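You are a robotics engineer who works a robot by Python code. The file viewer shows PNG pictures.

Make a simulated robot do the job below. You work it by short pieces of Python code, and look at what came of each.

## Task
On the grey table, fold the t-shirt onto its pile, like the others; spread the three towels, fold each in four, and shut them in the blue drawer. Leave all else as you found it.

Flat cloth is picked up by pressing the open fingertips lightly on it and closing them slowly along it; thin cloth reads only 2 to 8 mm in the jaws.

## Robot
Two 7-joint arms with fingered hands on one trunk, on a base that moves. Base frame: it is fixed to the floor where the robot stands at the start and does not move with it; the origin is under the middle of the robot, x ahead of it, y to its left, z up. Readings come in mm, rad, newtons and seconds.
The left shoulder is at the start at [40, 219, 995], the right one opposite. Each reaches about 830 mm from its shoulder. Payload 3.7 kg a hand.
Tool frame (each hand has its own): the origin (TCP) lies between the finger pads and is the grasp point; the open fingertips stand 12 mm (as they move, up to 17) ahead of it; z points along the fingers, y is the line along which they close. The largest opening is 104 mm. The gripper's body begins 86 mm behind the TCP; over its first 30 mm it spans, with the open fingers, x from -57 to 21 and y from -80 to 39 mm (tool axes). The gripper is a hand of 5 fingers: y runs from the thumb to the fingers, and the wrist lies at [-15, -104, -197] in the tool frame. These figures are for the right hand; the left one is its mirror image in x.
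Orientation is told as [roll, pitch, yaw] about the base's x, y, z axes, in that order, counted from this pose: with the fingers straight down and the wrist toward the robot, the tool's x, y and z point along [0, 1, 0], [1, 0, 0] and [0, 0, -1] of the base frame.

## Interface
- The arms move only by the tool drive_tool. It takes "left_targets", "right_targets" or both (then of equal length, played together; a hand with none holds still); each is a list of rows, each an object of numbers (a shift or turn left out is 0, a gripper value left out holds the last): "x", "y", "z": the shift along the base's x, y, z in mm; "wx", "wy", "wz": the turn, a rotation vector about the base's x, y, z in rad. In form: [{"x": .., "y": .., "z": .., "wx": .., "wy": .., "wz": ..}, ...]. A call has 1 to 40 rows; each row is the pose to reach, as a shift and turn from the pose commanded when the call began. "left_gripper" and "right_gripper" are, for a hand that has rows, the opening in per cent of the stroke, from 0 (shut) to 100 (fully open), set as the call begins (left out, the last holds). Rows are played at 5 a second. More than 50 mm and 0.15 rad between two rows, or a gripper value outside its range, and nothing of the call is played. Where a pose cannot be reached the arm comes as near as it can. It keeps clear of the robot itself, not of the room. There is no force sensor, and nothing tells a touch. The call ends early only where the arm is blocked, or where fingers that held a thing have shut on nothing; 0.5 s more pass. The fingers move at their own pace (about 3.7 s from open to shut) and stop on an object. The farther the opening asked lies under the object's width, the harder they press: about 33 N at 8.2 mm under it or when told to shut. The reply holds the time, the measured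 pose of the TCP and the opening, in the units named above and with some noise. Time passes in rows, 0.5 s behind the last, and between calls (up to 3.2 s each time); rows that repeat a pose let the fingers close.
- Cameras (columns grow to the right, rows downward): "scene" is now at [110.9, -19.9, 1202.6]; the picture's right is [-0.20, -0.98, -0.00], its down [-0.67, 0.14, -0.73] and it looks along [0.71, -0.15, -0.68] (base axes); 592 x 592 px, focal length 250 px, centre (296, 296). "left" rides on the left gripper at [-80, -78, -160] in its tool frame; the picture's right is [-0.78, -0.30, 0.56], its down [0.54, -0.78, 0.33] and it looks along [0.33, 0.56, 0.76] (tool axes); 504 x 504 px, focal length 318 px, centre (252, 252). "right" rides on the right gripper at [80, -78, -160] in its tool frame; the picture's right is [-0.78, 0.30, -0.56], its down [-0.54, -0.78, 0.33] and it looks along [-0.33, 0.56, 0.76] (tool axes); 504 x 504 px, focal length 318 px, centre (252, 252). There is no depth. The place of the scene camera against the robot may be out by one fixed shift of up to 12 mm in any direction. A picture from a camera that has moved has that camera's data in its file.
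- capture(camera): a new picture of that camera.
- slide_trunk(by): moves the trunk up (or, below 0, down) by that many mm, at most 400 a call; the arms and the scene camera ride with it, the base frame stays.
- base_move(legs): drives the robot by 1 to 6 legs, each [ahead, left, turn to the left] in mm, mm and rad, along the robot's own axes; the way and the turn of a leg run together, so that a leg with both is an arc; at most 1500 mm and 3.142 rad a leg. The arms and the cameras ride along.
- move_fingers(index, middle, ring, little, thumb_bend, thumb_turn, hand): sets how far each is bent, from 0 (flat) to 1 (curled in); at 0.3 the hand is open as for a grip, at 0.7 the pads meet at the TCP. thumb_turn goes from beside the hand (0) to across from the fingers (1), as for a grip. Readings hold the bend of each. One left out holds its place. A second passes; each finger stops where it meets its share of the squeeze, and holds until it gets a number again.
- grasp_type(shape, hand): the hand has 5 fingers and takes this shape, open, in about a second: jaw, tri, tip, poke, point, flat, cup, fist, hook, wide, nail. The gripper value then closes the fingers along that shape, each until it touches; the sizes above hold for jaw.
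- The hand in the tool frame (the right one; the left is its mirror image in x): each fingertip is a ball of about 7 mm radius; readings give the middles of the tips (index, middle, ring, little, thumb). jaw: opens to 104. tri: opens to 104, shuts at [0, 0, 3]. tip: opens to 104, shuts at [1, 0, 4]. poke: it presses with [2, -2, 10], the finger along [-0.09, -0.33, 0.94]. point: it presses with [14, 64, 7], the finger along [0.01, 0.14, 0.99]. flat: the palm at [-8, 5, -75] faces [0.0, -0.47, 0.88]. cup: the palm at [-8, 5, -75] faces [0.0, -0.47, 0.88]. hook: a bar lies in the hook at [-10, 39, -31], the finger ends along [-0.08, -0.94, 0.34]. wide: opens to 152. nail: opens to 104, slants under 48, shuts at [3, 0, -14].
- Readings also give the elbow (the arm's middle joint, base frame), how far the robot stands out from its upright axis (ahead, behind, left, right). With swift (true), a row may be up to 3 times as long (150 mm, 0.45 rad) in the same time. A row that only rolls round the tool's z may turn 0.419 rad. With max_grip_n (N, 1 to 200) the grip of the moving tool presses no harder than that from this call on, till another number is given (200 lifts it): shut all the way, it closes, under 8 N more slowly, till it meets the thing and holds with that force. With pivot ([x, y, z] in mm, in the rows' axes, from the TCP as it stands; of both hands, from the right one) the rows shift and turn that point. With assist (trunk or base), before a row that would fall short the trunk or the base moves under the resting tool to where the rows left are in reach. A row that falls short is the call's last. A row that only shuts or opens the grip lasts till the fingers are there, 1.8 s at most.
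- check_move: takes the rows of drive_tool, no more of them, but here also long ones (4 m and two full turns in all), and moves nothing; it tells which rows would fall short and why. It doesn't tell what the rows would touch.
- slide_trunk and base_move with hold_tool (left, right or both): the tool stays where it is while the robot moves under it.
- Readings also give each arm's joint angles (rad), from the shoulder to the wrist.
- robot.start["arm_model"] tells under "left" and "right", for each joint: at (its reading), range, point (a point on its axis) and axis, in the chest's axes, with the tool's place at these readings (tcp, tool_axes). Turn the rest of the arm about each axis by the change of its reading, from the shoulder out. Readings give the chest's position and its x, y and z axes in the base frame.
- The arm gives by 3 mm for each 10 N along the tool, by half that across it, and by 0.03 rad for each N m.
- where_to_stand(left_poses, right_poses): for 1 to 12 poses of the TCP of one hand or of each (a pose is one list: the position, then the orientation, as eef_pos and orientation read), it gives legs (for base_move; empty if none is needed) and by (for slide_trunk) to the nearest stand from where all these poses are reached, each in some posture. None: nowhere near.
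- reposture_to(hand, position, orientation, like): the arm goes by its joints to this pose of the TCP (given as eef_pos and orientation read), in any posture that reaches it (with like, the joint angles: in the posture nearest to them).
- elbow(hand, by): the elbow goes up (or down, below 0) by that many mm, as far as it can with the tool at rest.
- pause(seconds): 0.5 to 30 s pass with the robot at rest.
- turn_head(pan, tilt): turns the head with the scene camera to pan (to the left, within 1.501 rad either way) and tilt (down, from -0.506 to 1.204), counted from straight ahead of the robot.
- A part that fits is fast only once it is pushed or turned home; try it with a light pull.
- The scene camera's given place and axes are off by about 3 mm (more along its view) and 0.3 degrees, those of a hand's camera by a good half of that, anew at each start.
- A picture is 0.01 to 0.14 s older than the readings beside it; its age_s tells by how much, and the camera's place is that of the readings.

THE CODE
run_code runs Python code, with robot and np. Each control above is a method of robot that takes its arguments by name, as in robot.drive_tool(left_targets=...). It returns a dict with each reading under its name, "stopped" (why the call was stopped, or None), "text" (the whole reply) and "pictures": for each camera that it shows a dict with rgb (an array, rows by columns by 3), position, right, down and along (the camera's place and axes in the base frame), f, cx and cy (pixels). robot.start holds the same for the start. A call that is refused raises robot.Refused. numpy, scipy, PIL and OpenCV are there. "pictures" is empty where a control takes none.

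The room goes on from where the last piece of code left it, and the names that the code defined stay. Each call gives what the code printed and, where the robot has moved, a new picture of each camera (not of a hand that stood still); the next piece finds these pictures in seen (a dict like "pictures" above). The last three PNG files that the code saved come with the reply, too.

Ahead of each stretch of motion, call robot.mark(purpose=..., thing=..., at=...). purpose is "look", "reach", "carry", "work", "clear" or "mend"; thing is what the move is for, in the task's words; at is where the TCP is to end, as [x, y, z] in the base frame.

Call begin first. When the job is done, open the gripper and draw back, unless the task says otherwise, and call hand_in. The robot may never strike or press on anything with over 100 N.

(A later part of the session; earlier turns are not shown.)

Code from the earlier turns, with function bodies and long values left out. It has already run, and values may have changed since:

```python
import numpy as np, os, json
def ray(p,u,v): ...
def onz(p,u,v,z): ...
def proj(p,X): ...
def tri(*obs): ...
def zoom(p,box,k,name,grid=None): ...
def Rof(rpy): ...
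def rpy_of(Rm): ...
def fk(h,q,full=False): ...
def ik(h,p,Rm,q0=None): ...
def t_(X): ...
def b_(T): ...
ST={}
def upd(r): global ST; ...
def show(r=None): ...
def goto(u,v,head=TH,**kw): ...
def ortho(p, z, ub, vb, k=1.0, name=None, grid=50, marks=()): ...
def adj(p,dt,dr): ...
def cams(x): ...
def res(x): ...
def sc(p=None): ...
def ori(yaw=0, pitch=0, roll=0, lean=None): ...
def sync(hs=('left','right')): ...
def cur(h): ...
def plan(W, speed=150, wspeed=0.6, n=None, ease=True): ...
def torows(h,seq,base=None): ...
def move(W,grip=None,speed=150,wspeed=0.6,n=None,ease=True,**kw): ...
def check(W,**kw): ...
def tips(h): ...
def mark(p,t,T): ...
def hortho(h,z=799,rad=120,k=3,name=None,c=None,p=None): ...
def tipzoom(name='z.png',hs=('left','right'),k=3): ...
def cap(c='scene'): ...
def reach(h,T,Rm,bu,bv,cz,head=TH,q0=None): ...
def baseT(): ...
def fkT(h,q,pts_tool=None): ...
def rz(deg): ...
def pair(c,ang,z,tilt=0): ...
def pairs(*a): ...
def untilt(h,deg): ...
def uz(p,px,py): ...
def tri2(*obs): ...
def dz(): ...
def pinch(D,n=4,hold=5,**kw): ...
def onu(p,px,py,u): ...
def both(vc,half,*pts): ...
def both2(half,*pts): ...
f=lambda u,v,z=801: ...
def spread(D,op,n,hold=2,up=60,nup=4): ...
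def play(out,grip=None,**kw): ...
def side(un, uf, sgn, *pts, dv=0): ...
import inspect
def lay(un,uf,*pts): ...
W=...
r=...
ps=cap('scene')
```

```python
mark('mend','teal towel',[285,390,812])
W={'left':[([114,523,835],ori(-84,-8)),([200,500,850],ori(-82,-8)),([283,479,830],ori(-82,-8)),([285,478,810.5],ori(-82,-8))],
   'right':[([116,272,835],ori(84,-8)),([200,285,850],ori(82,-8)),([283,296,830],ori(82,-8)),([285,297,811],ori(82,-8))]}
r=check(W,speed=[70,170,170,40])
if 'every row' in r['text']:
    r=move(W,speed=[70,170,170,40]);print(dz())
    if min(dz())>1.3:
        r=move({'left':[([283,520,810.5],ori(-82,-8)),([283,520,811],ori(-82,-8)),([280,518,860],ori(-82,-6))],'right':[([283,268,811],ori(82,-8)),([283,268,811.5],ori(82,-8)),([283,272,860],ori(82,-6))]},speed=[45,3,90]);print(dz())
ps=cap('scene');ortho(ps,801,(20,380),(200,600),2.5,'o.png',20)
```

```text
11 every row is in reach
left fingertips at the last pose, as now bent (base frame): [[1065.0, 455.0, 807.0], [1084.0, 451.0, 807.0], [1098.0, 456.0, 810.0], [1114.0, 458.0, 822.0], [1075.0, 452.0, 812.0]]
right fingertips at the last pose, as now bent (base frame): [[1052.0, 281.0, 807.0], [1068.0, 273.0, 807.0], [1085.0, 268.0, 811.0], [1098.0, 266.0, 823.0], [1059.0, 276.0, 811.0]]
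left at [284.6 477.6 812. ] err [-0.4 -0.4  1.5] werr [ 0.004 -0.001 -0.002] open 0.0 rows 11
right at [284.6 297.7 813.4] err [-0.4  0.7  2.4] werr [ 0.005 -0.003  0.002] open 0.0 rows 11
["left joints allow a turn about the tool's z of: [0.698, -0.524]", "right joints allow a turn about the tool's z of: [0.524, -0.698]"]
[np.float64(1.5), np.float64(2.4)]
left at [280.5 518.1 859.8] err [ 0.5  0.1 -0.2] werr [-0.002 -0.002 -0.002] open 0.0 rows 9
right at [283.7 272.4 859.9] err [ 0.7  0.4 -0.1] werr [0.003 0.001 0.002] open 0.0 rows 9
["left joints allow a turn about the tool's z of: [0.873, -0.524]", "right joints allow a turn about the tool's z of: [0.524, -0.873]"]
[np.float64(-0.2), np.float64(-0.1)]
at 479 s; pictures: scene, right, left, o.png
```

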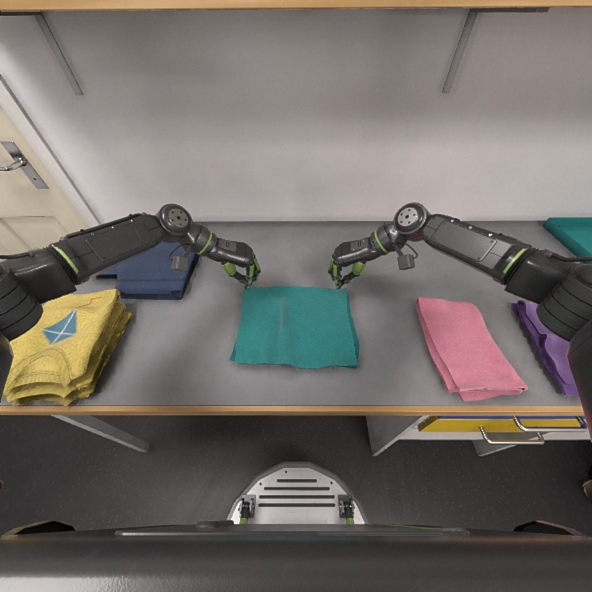

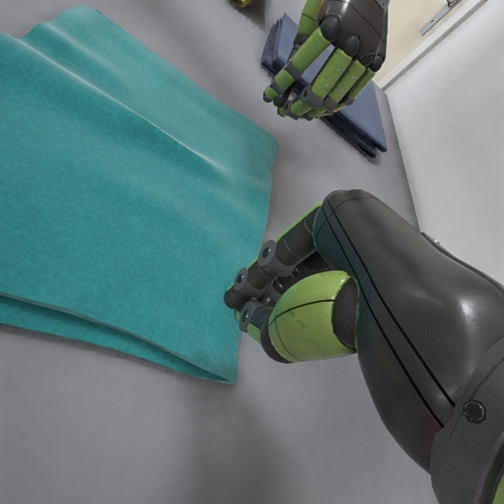

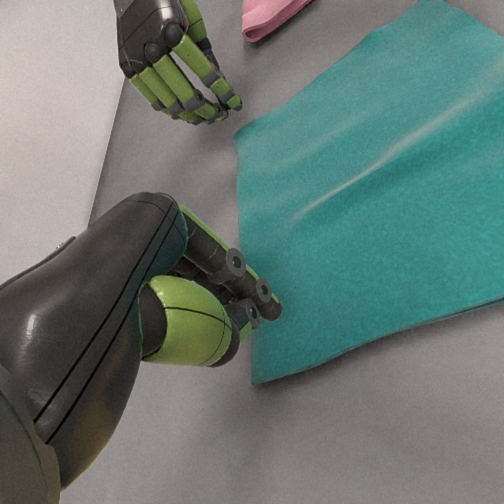

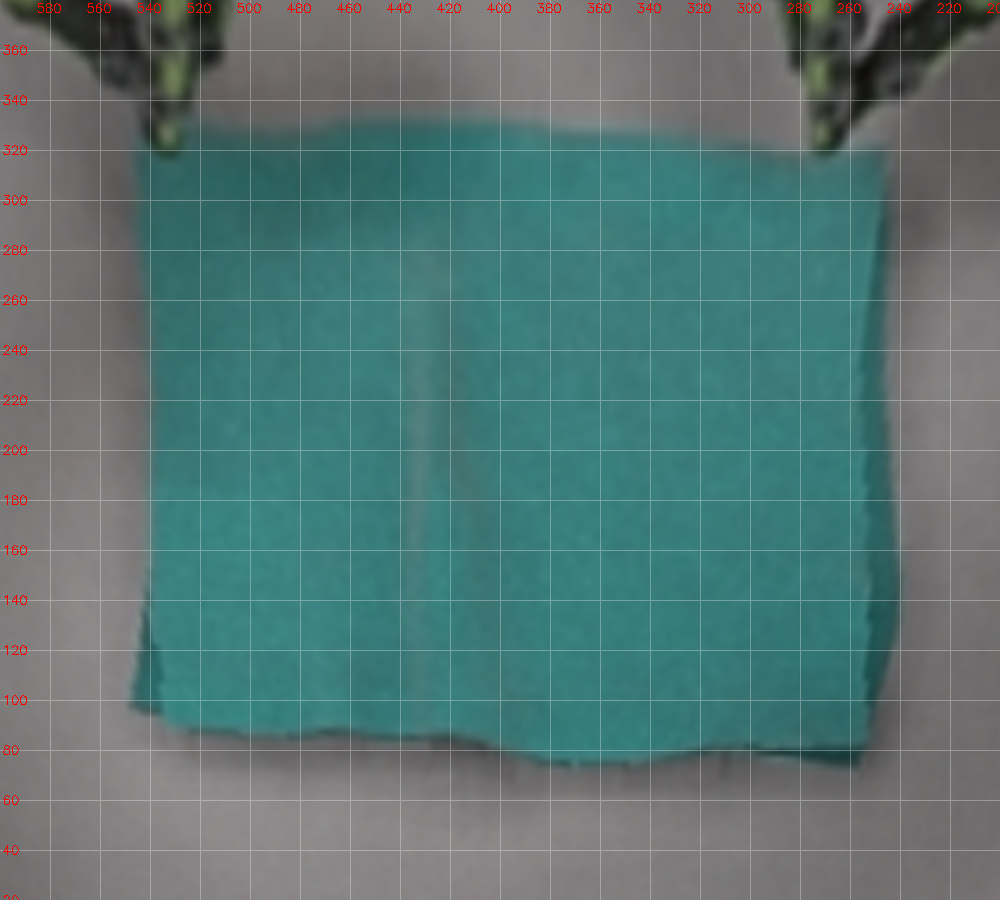

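```python
mark('reach','teal towel',[206,398,812])
W={'left':[([150,490,865],ori(-82,-4)),([112,403,840],ori(-82,-1.3)),([112,400,826],ori(-82,-1.3))],
   'right':[([297,310,862],ori(82,-4)),([299,393,840],ori(82,-.8)),([299,396,826],ori(82,-.8))]}
r=check(W,speed=[130,100,40])
if 'every row' in r['text']:
    r=move(W,grip={'left':58,'right':50},speed=[130,100,40])
    r=move({'left':[([112,400,809],ori(-82,-1.3))],'right':[([299,396,810],ori(82,-.8))]},speed=35)
    d=dz();print(d,tips('left').round(1),tips('right').round(1))
    if min(d)>=2.3:
        r=pinch({'left':[0,0,min(0.5,d[0]-4)],'right':[0,0,min(0.5,d[1]-3.7)]},n=4,hold=9)
        print(dz(),ST['left_fingertips'],ST['right_fingertips'])
        mark('work','teal towel',[206,398,845])
        r=move({'left':[([111,400,845],ori(-82))],'right':[([298,397,848],ori(82))]},speed=50)
        print(ST['left_fingertips'],ST['right_fingertips'])
zoom(cap('left'),(200,210,420,490),4,'l.png');zoom(cap('scene'),(220,250,370,380),7,'z.png')
```

```text
12 every row is in reach
left fingertips at the last pose, as now bent (base frame): [[884.0, 392.0, 823.0], [905.0, 386.0, 822.0], [920.0, 388.0, 826.0], [936.0, 388.0, 838.0], [894.0, 385.0, 828.0]]
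right fingertips at the last pose, as now bent (base frame): [[1072.0, 378.0, 822.0], [1091.0, 373.0, 821.0], [1107.0, 369.0, 826.0], [1121.0, 369.0, 838.0], [1081.0, 371.0, 826.0]]
left at [112.2 400.6 825.6] err [ 0.2  0.6 -0.4] werr [-0.002 -0.004  0.002] open 60.2 rows 12
right at [299.6 396.5 825.3] err [ 0.6  0.5 -0.7] werr [-0.002  0.004  0.004] open 51.9 rows 12
["left joints allow a turn about the tool's z of: [2.967, 0.0]", "right joints allow a turn about the tool's z of: [0.524, -0.349]"]
left at [112.1 399.9 812.7] err [ 0.1 -0.1  3.7] werr [-0.001 -0.007  0.004] open 59.8 rows 3
right at [299.9 396.6 813.1] err [0.9 0.6 3.1] werr [-0.    -0.001  0.002] open 52.1 rows 3
["left joints allow a turn about the tool's z of: [2.967, 0.0]", "right joints allow a turn about the tool's z of: [0.349, -0.349]"]
[np.float64(3.7), np.float64(3.1)] [[111.4 362.1 809.6]
 [128.5 364.7 810.1]
 [144.6 367.  813. ]
 [159.6 366.5 826. ]
 [106.5 437.  809. ]] [[298.5 430.9 809.4]
 [315.5 428.3 809.6]
 [332.5 424.8 814.4]
 [345.9 425.6 825.7]
 [295.7 363.4 809.3]]
left at [114.  400.4 812.9] err [2.  0.4 4.2] werr [ 0.    -0.01   0.002] open 0.0 rows 13
right at [300.2 395.7 813.2] err [ 1.2 -0.3  3.8] werr [-0.    -0.002  0.001] open 0.0 rows 13
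["left joints allow a turn about the tool's z of: [2.967, 0.0]", "right joints allow a turn about the tool's z of: [0.349, -0.349]"]
[np.float64(4.2), np.float64(3.8)] [[-6.3, -1.6, 2.2], [9.5, -0.5, 3.8], [28.2, 0.1, -0.1], [42.5, 2.0, -12.4], [-0.9, -20.4, 3.1]] [[6.0, -0.2, 3.3], [-11.6, -0.4, 3.4], [-27.9, 0.3, 0.4], [-41.7, 1.2, -11.5], [-0.4, -19.3, 2.7]]
left at [111.  399.9 845.1] err [-0.  -0.1  0.1] werr [-0.006 -0.005  0.   ] open 0.0 rows 4
right at [298.1 397.6 847.3] err [ 0.1  0.6 -0.7] werr [0.003 0.002 0.001] open 0.0 rows 4
["left joints allow a turn about the tool's z of: [2.967, -2.793]", "right joints allow a turn about the tool's z of: [0.524, -0.349]"]
[[-6.3, -1.7, 3.3], [9.5, -0.5, 3.8], [28.2, 0.1, -0.1], [42.5, 2.0, -12.4], [-0.9, -20.4, 3.1]] [[6.0, -0.2, 3.3], [-11.6, -0.4, 3.4], [-27.9, 0.3, 0.4], [-41.7, 1.2, -11.5], [-0.1, -18.0, 1.6]]
at 490 s; pictures: scene, right, left, l.png, z.png
```

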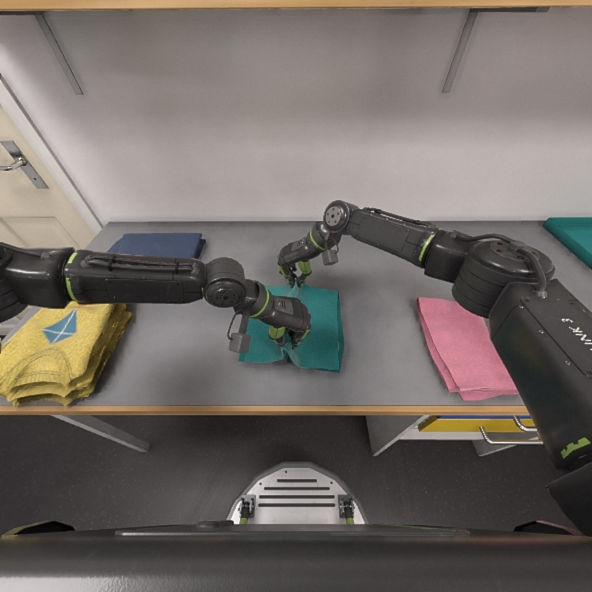

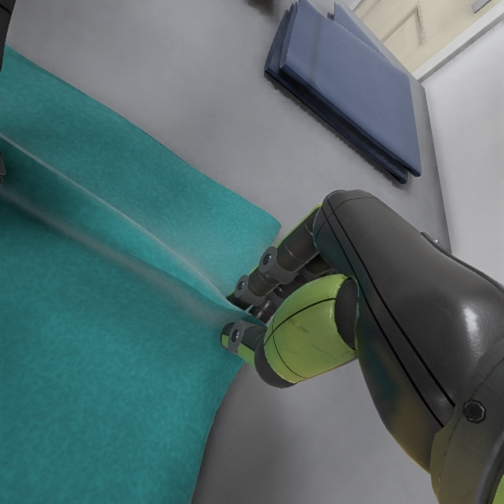

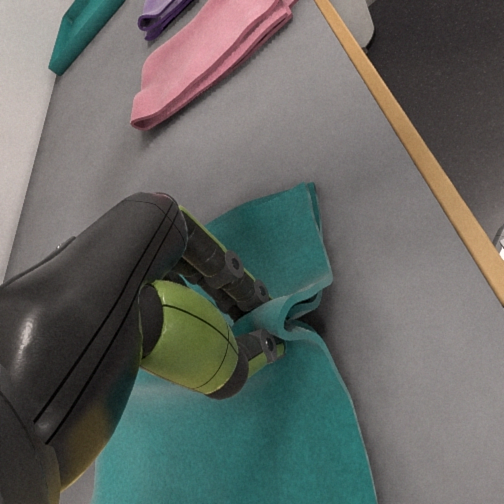

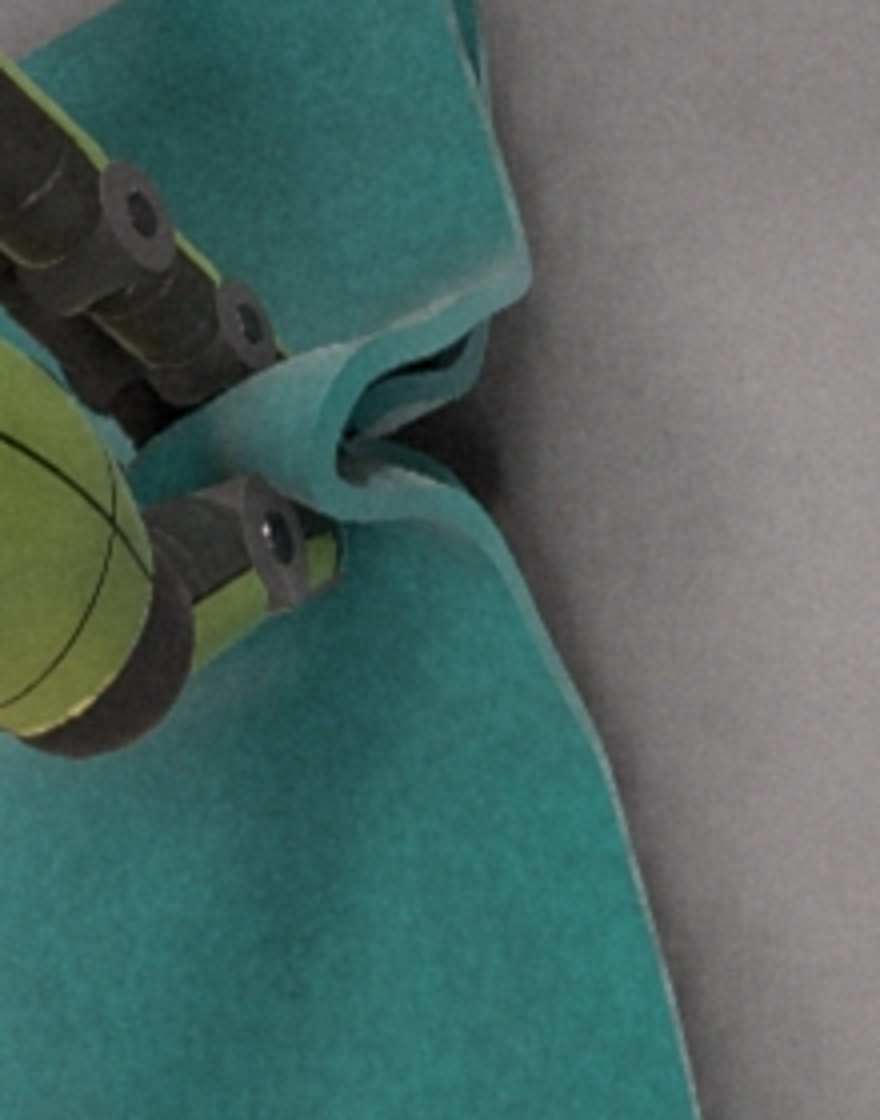

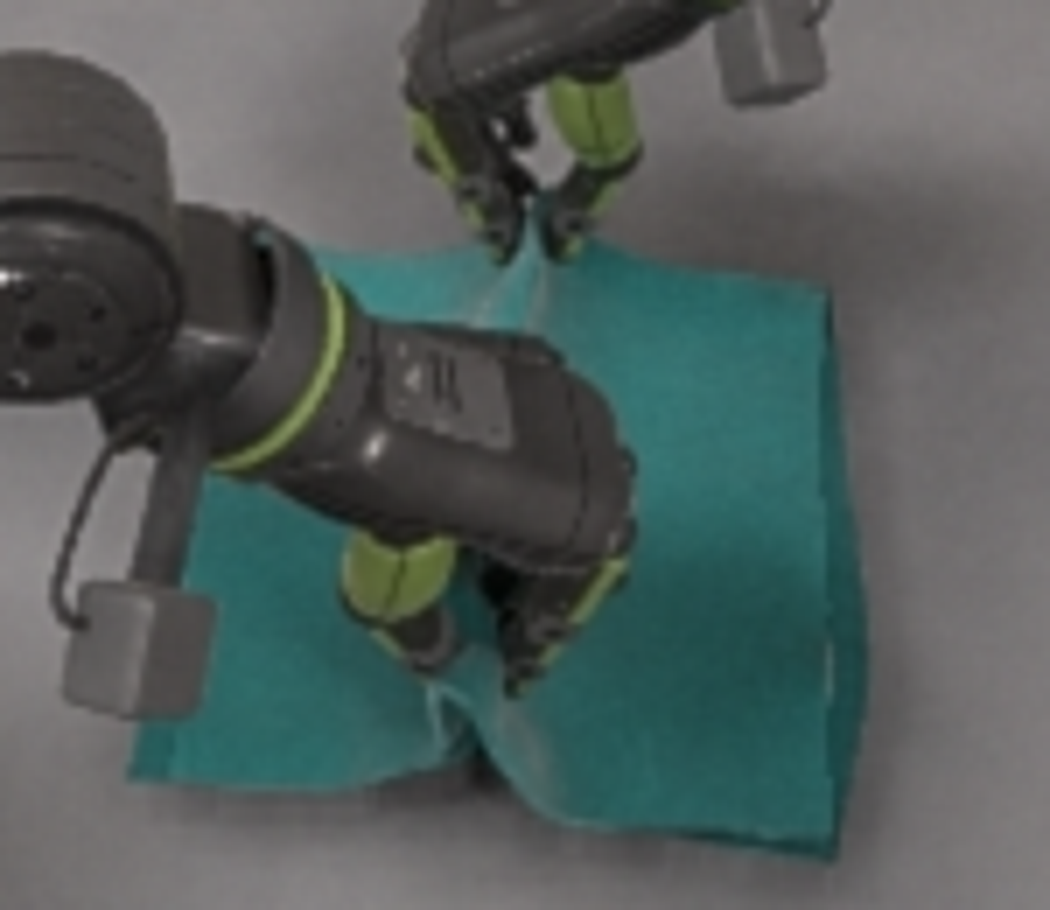

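```python
def lay2(un,uf,*pts,dv=(-9,9)):
    return {'left':[([un+du,v+dv[0],z],ori(-82,lean=[ln,0,0])) for du,v,z,ln in pts],'right':[([uf+du,v+dv[1],z],ori(82,lean=[ln,0,0])) for du,v,z,ln in pts]}
up=[(35,402,900,5),(8,412,962,20),(0,415,953,35)]
dn=[(0,393,930,35),(0,347,916,35),(0,307,899,35),(0,264,865,32),(0,232,827,25)]
mark('work','teal towel',[157,232,827])
r=check(lay2(63,250,*(up+dn)))
if 'every row' in r['text']:
    r=move(lay2(63,250,*up),speed=[90,90,60])
zoom(cap('scene'),(205,230,385,400),6,'z.png')
```

```text
14 every row is in reach
left fingertips at the last pose, as now bent (base frame): [[824.0, 219.0, 824.0], [840.0, 220.0, 824.0], [858.0, 219.0, 828.0], [873.0, 213.0, 839.0], [828.0, 238.0, 833.0]]
right fingertips at the last pose, as now bent (base frame): [[1012.0, 224.0, 824.0], [1030.0, 221.0, 822.0], [1046.0, 216.0, 824.0], [1059.0, 209.0, 836.0], [1015.0, 207.0, 817.0]]
left at [ 63.5 405.1 953.4] err [ 0.5 -0.9  0.4] werr [-0.     0.003 -0.002] open 0.0 rows 10
right at [250.5 422.8 953.2] err [ 0.5 -1.2  0.2] werr [ 0.003  0.004 -0.002] open 0.0 rows 10
["left joints allow a turn about the tool's z of: [2.094, -1.745]", "right joints allow a turn about the tool's z of: [0.524, -1.571]"]
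at 493 s; pictures: scene, right, left, z.png
```

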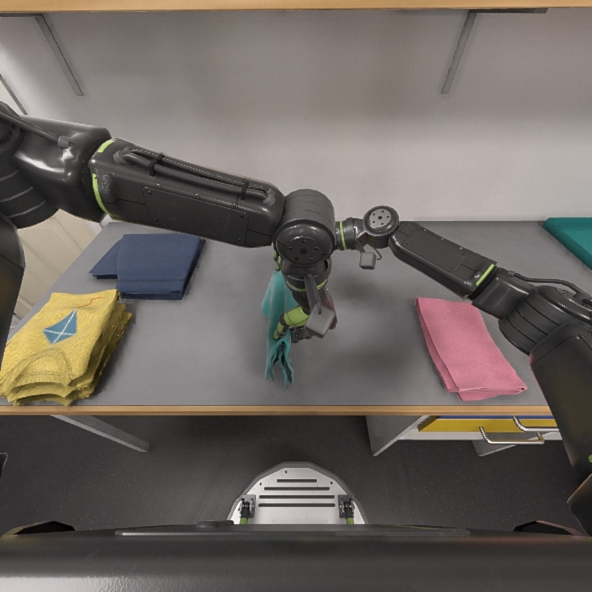

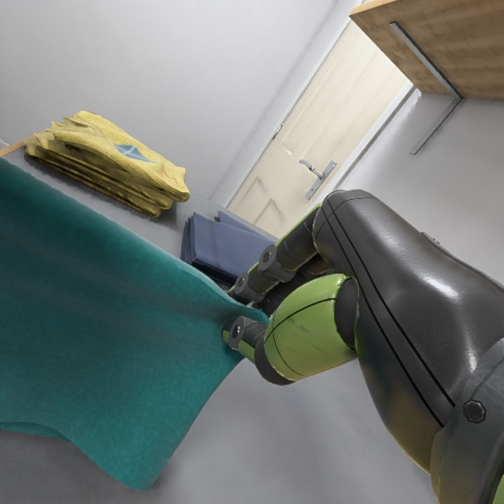

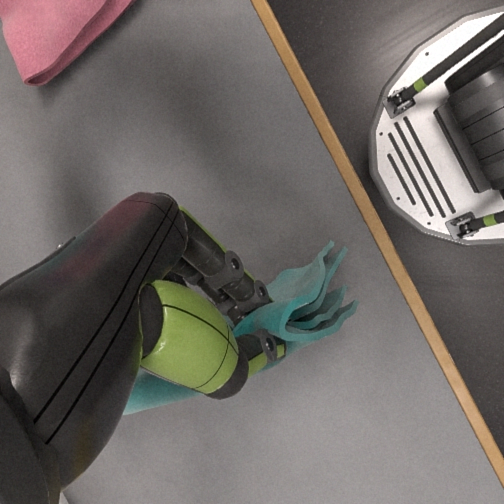

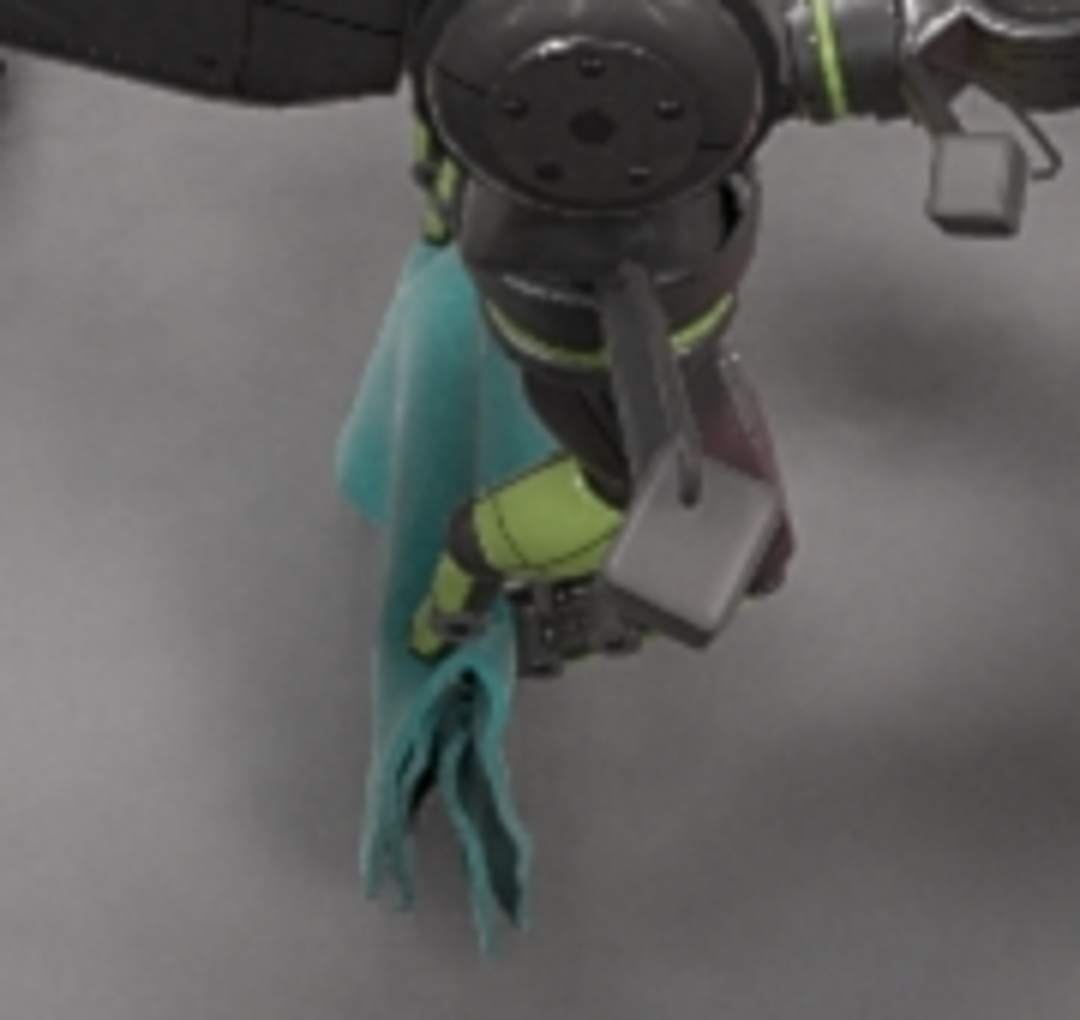

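```python
r=move(lay2(63,250,(0,395,928,35),(0,347,913,35),(0,307,896,35)),speed=110)
zoom(cap('scene'),(235,230,415,400),6,'z.png')
```

```text
left at [ 63.7 296.9 896. ] err [ 0.7 -1.1  0. ] werr [-0.002  0.001 -0.004] open 0.0 rows 6
right at [250.4 316.4 895.2] err [ 0.4  0.4 -0.8] werr [0.001 0.005 0.   ] open 0.0 rows 6
["left joints allow a turn about the tool's z of: [1.222, -1.396]", "right joints allow a turn about the tool's z of: [0.698, -1.92]"]
at 497 s; pictures: scene, right, left, z.png
```

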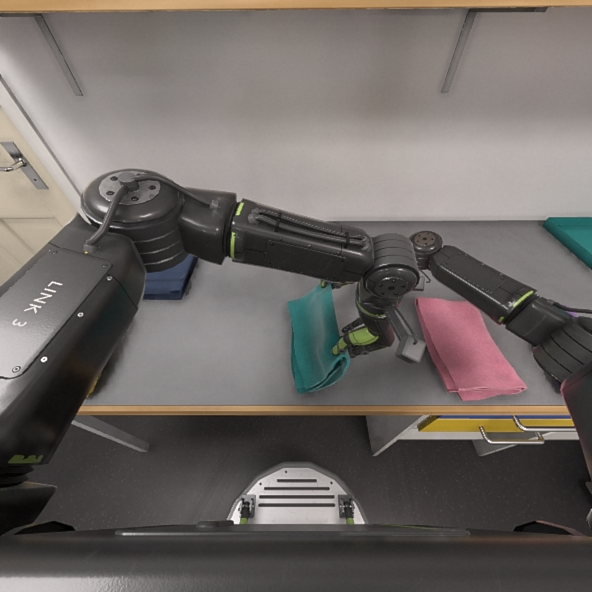

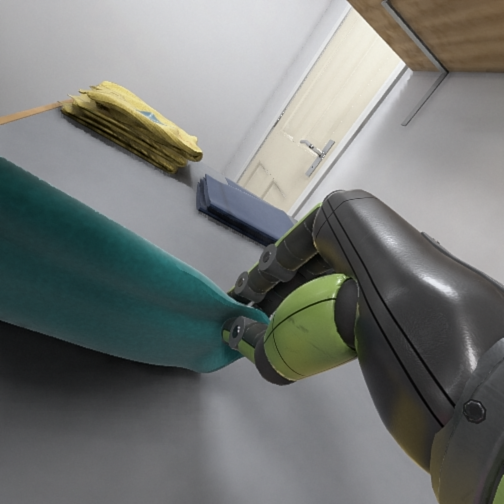

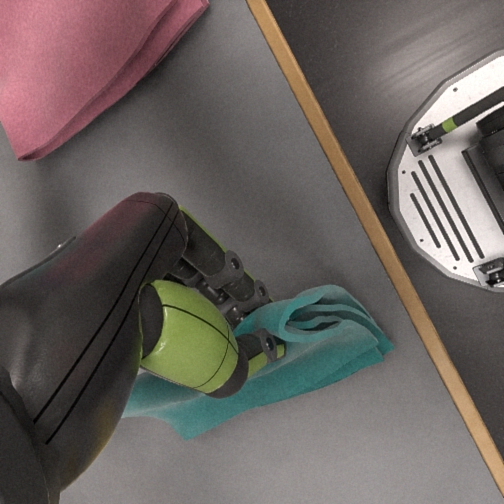

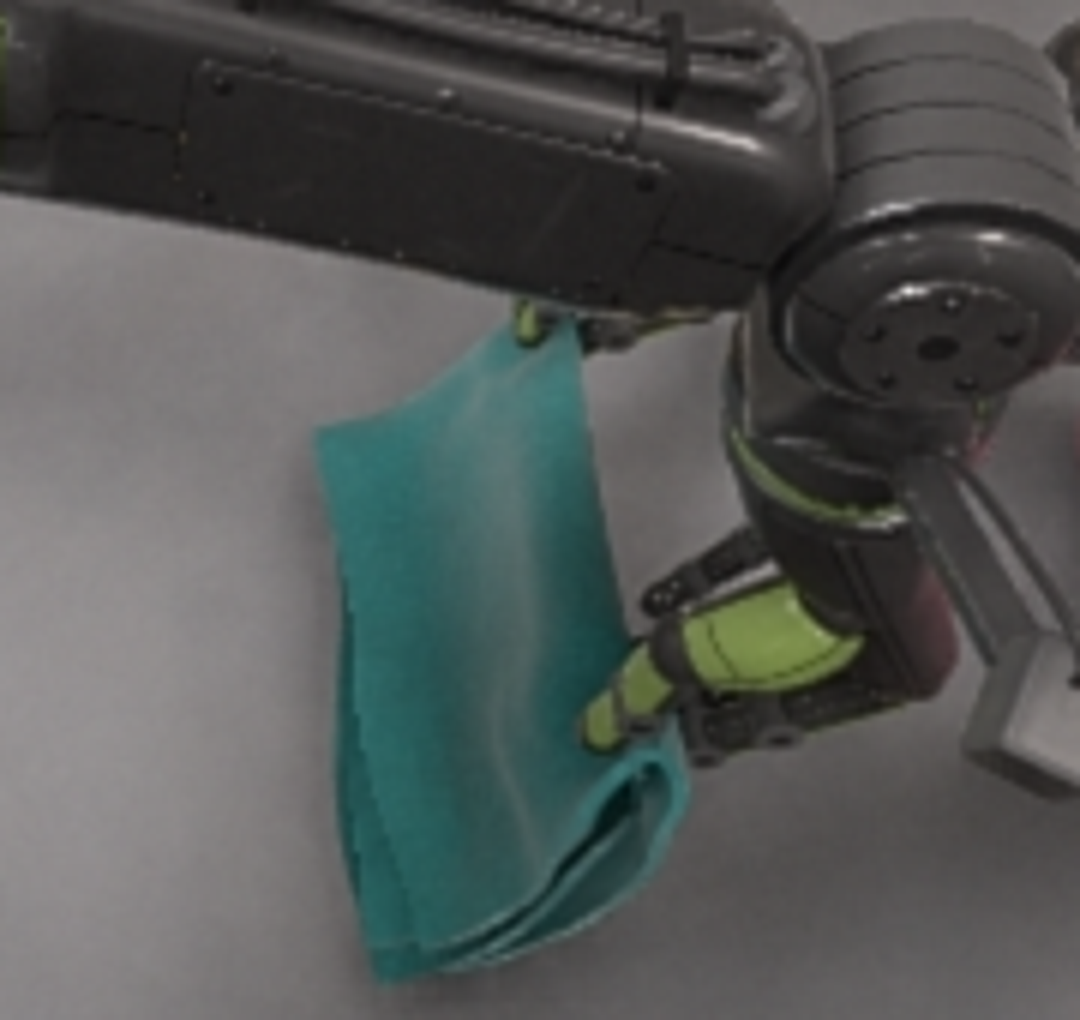

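```python
r=move(lay2(63,250,(0,268,863,32),(0,240,828,25)),speed=[100,70])
mark('clear','teal towel',[157,200,890])
r=move(lay2(63,250,(0,239,828,24),(0,216,833,20),(0,200,890,10)),grip={'left':42,'right':42},speed=[1.5,30,90],wspeed=0.4)
ps=cap('scene');ortho(ps,803,(-60,330),(-130,480),2.0,'o.png',50)
```

```text
left at [ 63.1 231.4 827.9] err [ 0.1  0.4 -0.1] werr [ 0.003 -0.003  0.001] open 0.0 rows 6
right at [250.5 249.5 828.1] err [0.5 0.5 0.1] werr [0.001 0.002 0.001] open 0.0 rows 6
["left joints allow a turn about the tool's z of: [0.873, -1.047]", "right joints allow a turn about the tool's z of: [0.698, -1.222]"]
left at [ 63.5 190.8 889.2] err [ 0.5 -0.2 -0.8] werr [-0.001 -0.002 -0.   ] open 43.0 rows 11
right at [249.8 210.6 890.4] err [-0.2  1.6  0.4] werr [ 0.006  0.003 -0.002] open 43.8 rows 11
["left joints allow a turn about the tool's z of: [1.047, -1.222]", "right joints allow a turn about the tool's z of: [3.84, -1.92]"]
at 502 s; pictures: scene, right, left, o.png
```

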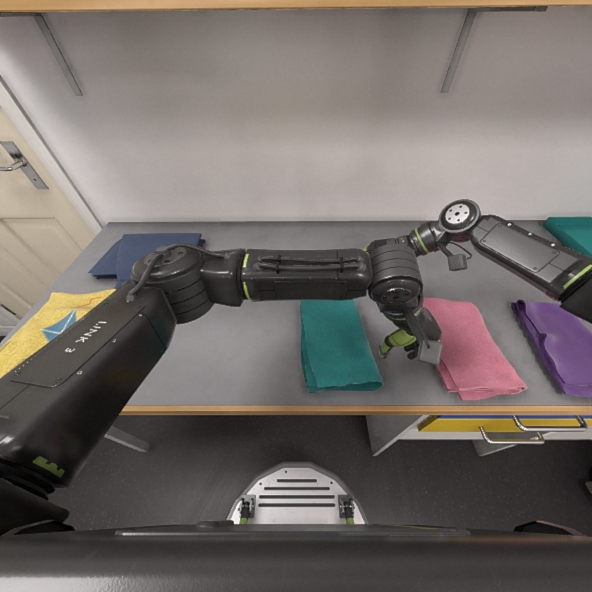

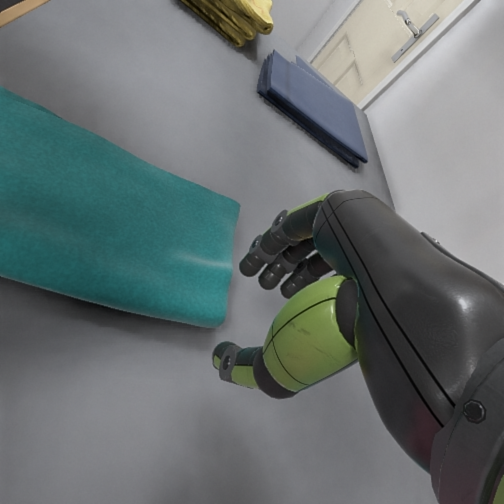

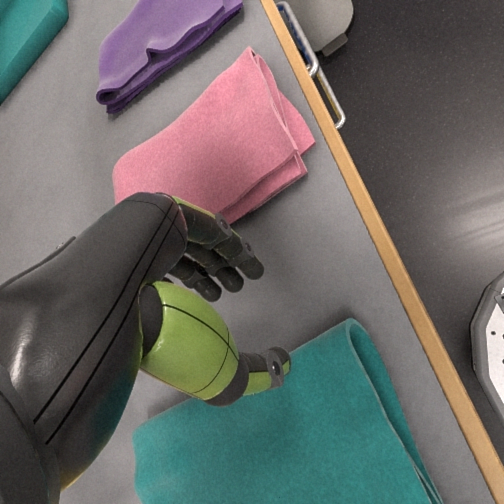

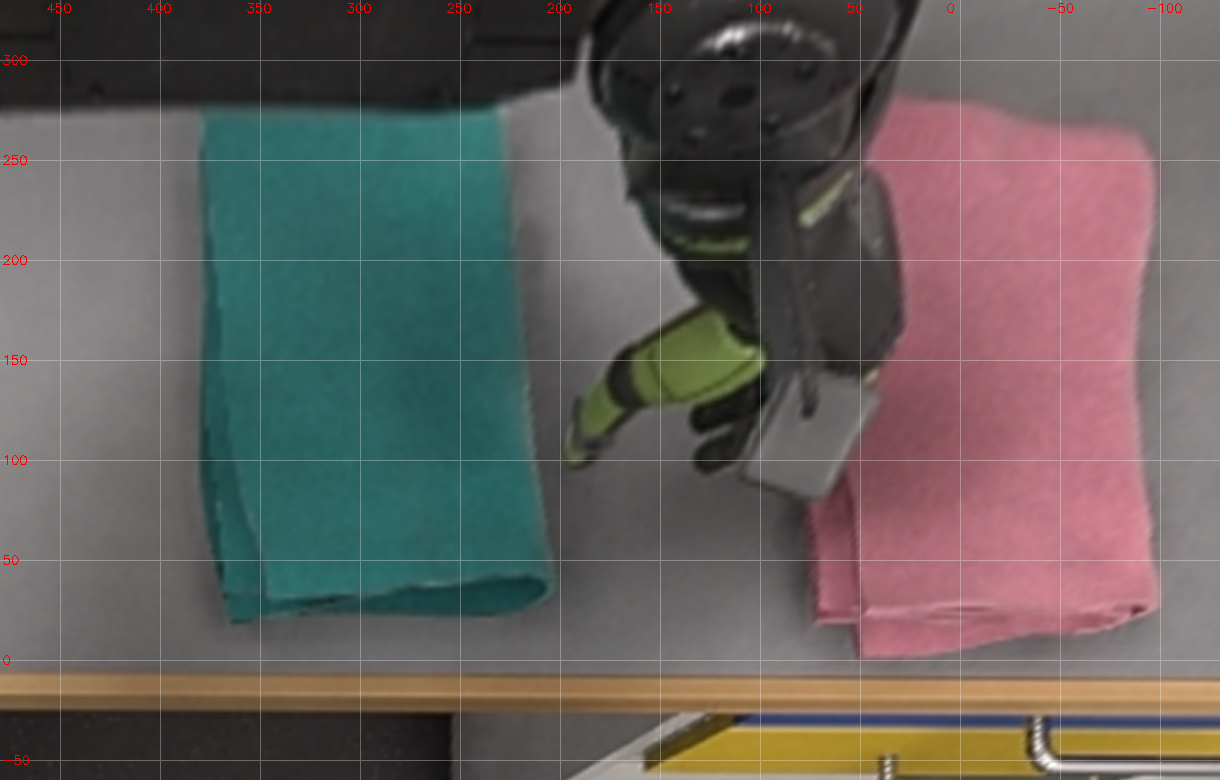

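```python
print(ST['trunk travel left (down, up)'],ST['stands out'])
am=robot.start['arm_model']['right']
print([ (np.round(j['range'],2)) for j in (am['joints'] if 'joints' in am else [])] if isinstance(am,dict) else am)
qR0=np.array([0.6,0.3,-1.5,1.8,0.0,-0.5,0.8])
for cz in (1140,1060,980):
  for bu,bv in ((-600,60),(-560,110),(-640,20)):
    print('cz',cz,'base',bu,bv)
    q0=qR0
    for T,ph in (([-90,-173,715],65),([-18,-173,695],65),([-270,-173,695],65)):
        q,e=reach('right',T,ori(0,-ph),bu,bv,cz,q0=q0);q0=q
        print('  ',T,q,e)
```

```text
[-384.0, 88.0] [600.0, 350.0, 280.0, 510.0]
[]
cz 1140 base -600 60
   [-90, -173, 715] [ 0.16  0.61 -0.96  1.34 -1.76 -1.02  2.48] 0.1
   [-18, -173, 695] [ 0.37  0.46 -1.01  0.98 -1.83 -0.98  2.66] 0.0
   [-270, -173, 695] [-0.16  0.75 -1.11  1.56 -1.85 -1.38  2.43] 0.0
cz 1140 base -560 110
   [-90, -173, 715] [ 0.03  0.73 -0.89  1.41 -1.82 -1.05  2.57] 0.1
   [-18, -173, 695] [ 0.24  0.59 -0.94  1.1  -1.88 -0.99  2.72] 0.0
   [-270, -173, 695] [-0.29  0.85 -1.06  1.55 -1.89 -1.46  2.55] 0.0
cz 1140 base -640 20
   [-90, -173, 715] [ 0.33  0.52 -1.11  1.22 -1.65 -1.05  2.43] 0.1
   [-18, -173, 695] [ 0.52  0.32 -1.17  0.77 -1.72 -1.01  2.68] 0.0
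   [-270, -173, 695] [-0.    0.67 -1.22  1.52 -1.75 -1.37  2.34] 0.0
cz 1060 base -600 60
   [-90, -173, 715] [ 0.28  0.82 -1.12  1.69 -1.45 -1.08  2.23] 0.0
   [-18, -173, 695] [ 0.43  0.68 -1.13  1.39 -1.48 -0.97  2.36] 0.0
   [-270, -173, 695] [-0.05  0.96 -1.29  1.92 -1.69 -1.46  2.22] 0.0
cz 1060 base -560 110
   [-90, -173, 715] [ 0.06  0.94 -0.94  1.76 -1.56 -1.05  2.35] 0.1
   [-18, -173, 695] [ 0.24  0.8  -0.96  1.49 -1.6  -0.93  2.45] 0.0
   [-270, -173, 695] [-0.29  1.07 -1.12  1.91 -1.79 -1.49  2.37] 0.0
cz 1060 base -640 20
   [-90, -173, 715] [ 0.33  0.66 -1.06  1.58 -1.44 -0.99  2.16] 0.0
   [-18, -173, 695] [ 0.5   0.52 -1.09  1.24 -1.51 -0.91  2.34] 0.0
   [-270, -173, 695] [-0.01  0.83 -1.21  1.88 -1.65 -1.33  2.13] 0.0
cz 980 base -600 60
   [-90, -173, 715] [ 0.21  0.9  -0.91  1.97 -1.28 -0.97  1.99] 0.0
   [-18, -173, 695] [ 0.37  0.76 -0.92  1.68 -1.31 -0.84  2.08] 0.0
   [-270, -173, 695] [-0.17  1.1  -1.12  2.23 -1.64 -1.38  2.06] 0.0
cz 980 base -560 110
   [-90, -173, 715] [-0.02  1.06 -0.75  2.04 -1.38 -0.97  2.15] 0.0
   [-18, -173, 695] [ 0.18  0.9  -0.78  1.78 -1.4  -0.82  2.2 ] 0.0
   [-270, -173, 695] [-0.38  1.26 -1.04  2.22 -1.73 -1.5   2.24] 0.0
cz 980 base -640 20
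   [-90, -173, 715] [ 0.38  0.77 -1.01  1.85 -1.21 -0.97  1.91] 0.0
   [-18, -173, 695] [ 0.52  0.63 -1.02  1.54 -1.26 -0.85  2.04] 0.0
   [-270, -173, 695] [ 0.01  0.96 -1.18  2.19 -1.53 -1.32  1.93] 0.0
at 502 s; pictures: none, as the robot has not moved
```

```python
print(am.keys() if isinstance(am,dict) else type(am))
try:
    print([np.round(j['range'],2).tolist() for j in am['joints']])
except Exception as e:
    print(str(am)[:900])
qR1=np.array([1.5,0.5,-1.9,2.0,1.4,-0.6,0.0])
for bu,bv in ((-450,-200),(-450,-60),(-450,60)):
  print('base',bu,bv)
  for h,s in (('right',1),('left',-1)):
    for T,ln in (([-110,-205-s*135,945],0),([-110,-205,830],20),([-110,-205+s*115,705],15)):
        print('  ',h,T,reach(h,T,ori(s*90,ln),bu,bv,1146,q0=qR1))
```

```text
dict_keys(['at', 'range', 'point', 'axis', 'slides', 'tcp', 'tool_axes'])
{'at': [0.71855, 1.39434, -0.35779, 2.19388, -1.88234, 1.45438, -2.46685], 'range': [[-1.15192, 2.96706], [-0.40143, 2.56563], [-2.56563, 2.56563], [0.03491, 2.51327], [-2.86234, 2.86234], [-2.00713, 2.00713], [-3.00197, 3.00197]], 'point': [[39.0, -149.6, 0.8], [39.0, -218.1, 0.9], [50.0, -311.8, -11.6], [94.3, -529.2, -33.6], [171.6, -485.9, 2.9], [308.8, -361.5, 76.0], [341.8, -361.8, 32.0]], 'axis': [[0.0, -1.0, 0.001], [-0.7521, -0.0007, -0.6591], [0.1157, -0.9846, -0.1311], [-0.3443, -0.1635, 0.9245], [0.689, 0.6249, 0.3671], [-0.5015, 0.7768, -0.3809], [0.5998, -0.0052, -0.8002]], 'slides': [False, False, False, False, False, False, False], 'tcp': [412.7, -347.9, -121.6], 'tool_axes': [[-0.0021, 1.0, -0.0081], [1.0, 0.002, -0.0026], [-0.0026, -0.0081, -1.0]]}
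base -450 -200
   right [-110, -340, 945] (array([ 1.65,  1.11, -1.68,  2.19,  1.93, -0.96, -0.61]), np.float64(0.0))
   right [-110, -205, 830] (array([ 1.64,  0.35, -1.97,  1.95,  1.47, -0.9 ,  0.05]), np.float64(0.0))
   right [-110, -90, 705] (array([ 1.31,  0.  , -2.02,  1.49,  1.3 , -0.73,  0.05]), np.float64(0.0))
   left [-110, -70, 945] (array([ 1.66,  1.07, -1.69,  2.2 ,  1.91, -0.95, -0.56]), np.float64(0.0))
   left [-110, -205, 830] (array([ 1.63,  0.31, -1.96,  1.93,  1.48, -0.9 ,  0.06]), np.float64(0.0))
   left [-110, -320, 705] (array([ 1.3 , -0.03, -2.02,  1.45,  1.31, -0.73,  0.04]), np.float64(0.0))
base -450 -60
   right [-110, -340, 945] (array([ 1.66,  1.44, -1.68,  2.03,  2.14, -1.21, -1.1 ]), np.float64(0.0))
   right [-110, -205, 830] (array([ 1.67,  0.81, -2.05,  2.13,  1.5 , -0.91, -0.28]), np.float64(0.0))
   right [-110, -90, 705] (array([ 1.36,  0.41, -2.09,  1.8 ,  1.21, -0.67, -0.04]), np.float64(0.0))
   left [-110, -70, 945] (array([ 1.7 ,  0.6 , -1.73,  2.1 ,  1.69, -0.8 , -0.11]), np.float64(0.0))
   left [-110, -205, 830] (array([ 1.57, -0.11, -1.88,  1.53,  1.56, -0.97,  0.08]), np.float64(0.0))
   left [-110, -320, 705] (array([ 0.94, -0.37, -1.57,  0.95,  1.05, -1.02, -0.23]), np.float64(15.3))
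base -450 60
   right [-110, -340, 945] (array([ 1.69,  1.56, -1.71,  1.74,  2.21, -1.45, -1.44]), np.float64(0.0))
   right [-110, -205, 830] (array([ 1.63,  1.19, -1.99,  2.11,  1.61, -1.02, -0.72]), np.float64(0.0))
   right [-110, -90, 705] (array([ 1.41,  0.75, -2.17,  1.91,  1.33, -0.59, -0.37]), np.float64(0.0))
   left [-110, -70, 945] (array([ 1.69,  0.2 , -1.71,  1.85,  1.6 , -0.78,  0.09]), np.float64(0.0))
   left [-110, -205, 830] (array([ 1.27, -0.37, -1.57,  1.14,  1.28, -1.21, -0.05]), np.float64(23.9))
   left [-110, -320, 705] (array([ 0.91, -0.37, -1.57,  1.01,  0.96, -0.88, -0.15]), np.float64(111.5))
at 502 s; pictures: none, as the robot has not moved
```

```python
mark('reach','blue drawer',[-18,-173,697])
bu,bv,cz,hd=baseT()
W={'left':[([110,400,905],ori(-45,3)),([bu+440,bv+220,905],ori(-5,0))],'right':[([220,180,895],ori(40,-8)),([bu+470,bv-225,880],ori(0,-25))]}
r=check(W,speed=250,wspeed=0.7)
if 'every row' in r['text']:
    r=move(W,grip={'right':50},speed=250,wspeed=0.7)
    r=goto(-610,50);sync()
show();print(baseT())
zoom(cap('scene'),(270,250,470,400),5,'z.png')
```

```text
13 every row is in reach
left fingertips at the last pose, as now bent (base frame): [[983.0, 588.0, 901.0], [987.0, 604.0, 901.0], [989.0, 620.0, 905.0], [994.0, 635.0, 917.0], [926.0, 603.0, 902.0]]
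right fingertips at the last pose, as now bent (base frame): [[979.0, 157.0, 888.0], [978.0, 140.0, 888.0], [975.0, 124.0, 892.0], [971.0, 108.0, 904.0], [925.0, 155.0, 864.0]]
left at [158.  612.1 905. ] err [-0.2 -0.2  0. ] werr [-0.002  0.     0.   ] open 43.0 rows 13
right at [188.2 168.1 879.5] err [ 0.   0.8 -0.5] werr [ 0.    -0.002  0.004] open 50.3 rows 13
["left joints allow a turn about the tool's z of: [3.84, -1.92]", "right joints allow a turn about the tool's z of: [1.047, -0.873]"]
t 509.2 stopped None base [140.9, 96.7, -0.08] chest z 1146.2
left T [-170.1  270.2  904. ] rpy [-0.002, 0.002, -0.168] open 43.0 jaw q [1.236, 1.127, -1.354, 2.253, 0.838, -1.267, 1.105] elb [-421.  548. 1100.]
right T [-141.3 -173.8  879.5] rpy [-0.002, -0.438, -0.077] open 50.3 jaw q [0.913, 1.143, -1.375, 2.311, 0.007, -1.157, 1.485] elb [-452. -449. 1059.]
(np.float64(-614.7337594193112), np.float64(49.55910643060915), 1146.2, -0.08)
at 509 s; pictures: scene, right, left, z.png
```

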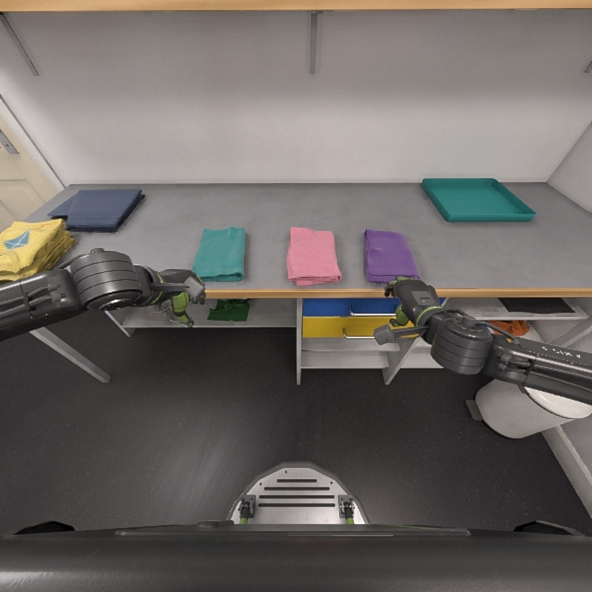

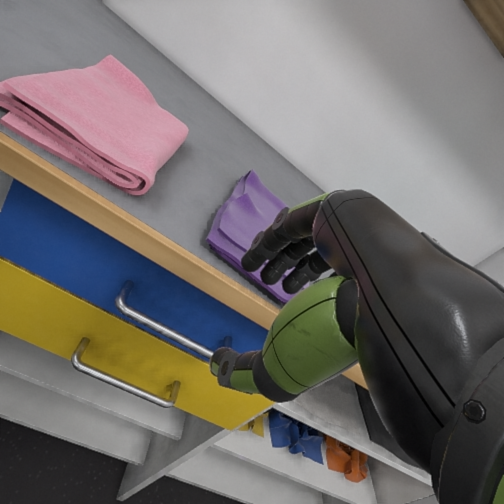

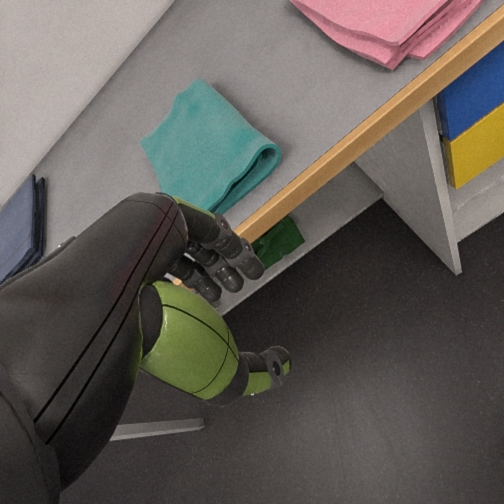

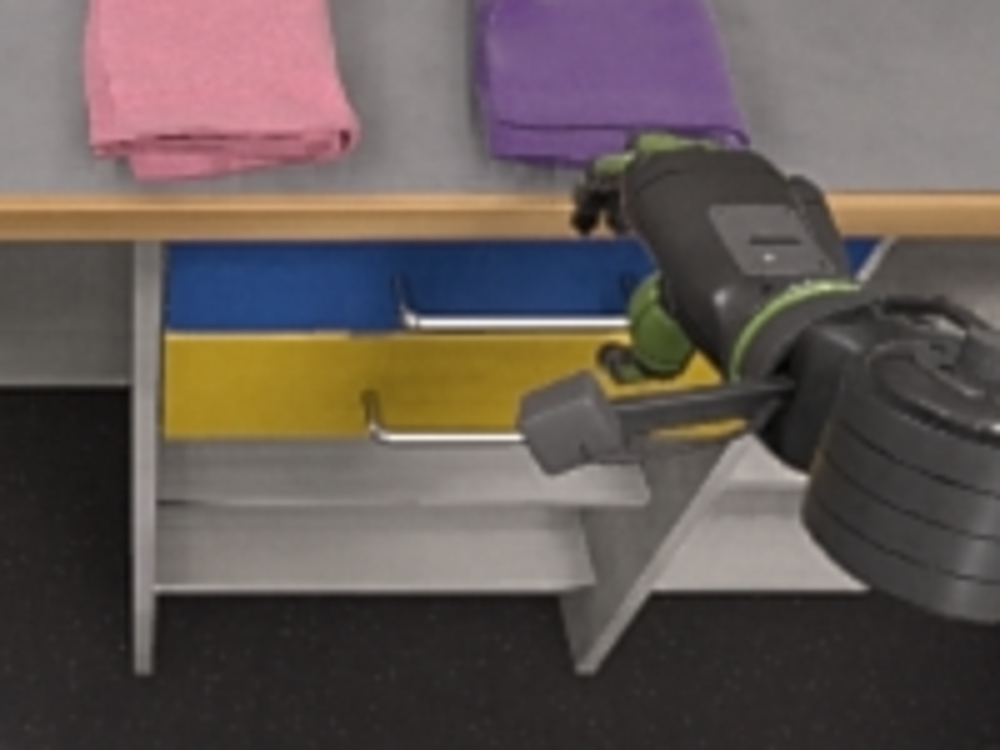

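```python
psA=cap('scene');prA=cap('right')
zoom(prA,(0,170,290,440),4,'r.png',grid=20) if 'grid' in inspect.signature(zoom).parameters else zoom(prA,(0,170,290,440),4,'r.png')
zoom(psA,(290,285,410,345),9,'z.png',grid=10)
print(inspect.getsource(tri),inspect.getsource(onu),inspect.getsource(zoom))
```

```text
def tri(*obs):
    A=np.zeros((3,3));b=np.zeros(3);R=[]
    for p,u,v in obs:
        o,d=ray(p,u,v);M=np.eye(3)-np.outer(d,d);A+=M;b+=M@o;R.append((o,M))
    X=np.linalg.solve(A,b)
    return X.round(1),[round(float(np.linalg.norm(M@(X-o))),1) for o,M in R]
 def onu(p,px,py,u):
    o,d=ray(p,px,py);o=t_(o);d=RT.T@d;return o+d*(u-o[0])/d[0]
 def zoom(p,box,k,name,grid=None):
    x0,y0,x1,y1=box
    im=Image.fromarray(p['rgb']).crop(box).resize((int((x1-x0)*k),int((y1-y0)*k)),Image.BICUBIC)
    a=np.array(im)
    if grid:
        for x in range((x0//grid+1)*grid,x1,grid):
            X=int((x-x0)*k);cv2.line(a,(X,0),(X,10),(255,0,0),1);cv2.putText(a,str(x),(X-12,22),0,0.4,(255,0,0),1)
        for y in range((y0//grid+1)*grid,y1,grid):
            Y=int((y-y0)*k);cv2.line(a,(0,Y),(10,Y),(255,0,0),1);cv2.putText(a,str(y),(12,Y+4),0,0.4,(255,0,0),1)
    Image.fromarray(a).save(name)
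at 509 s; pictures: r.png, z.png
```

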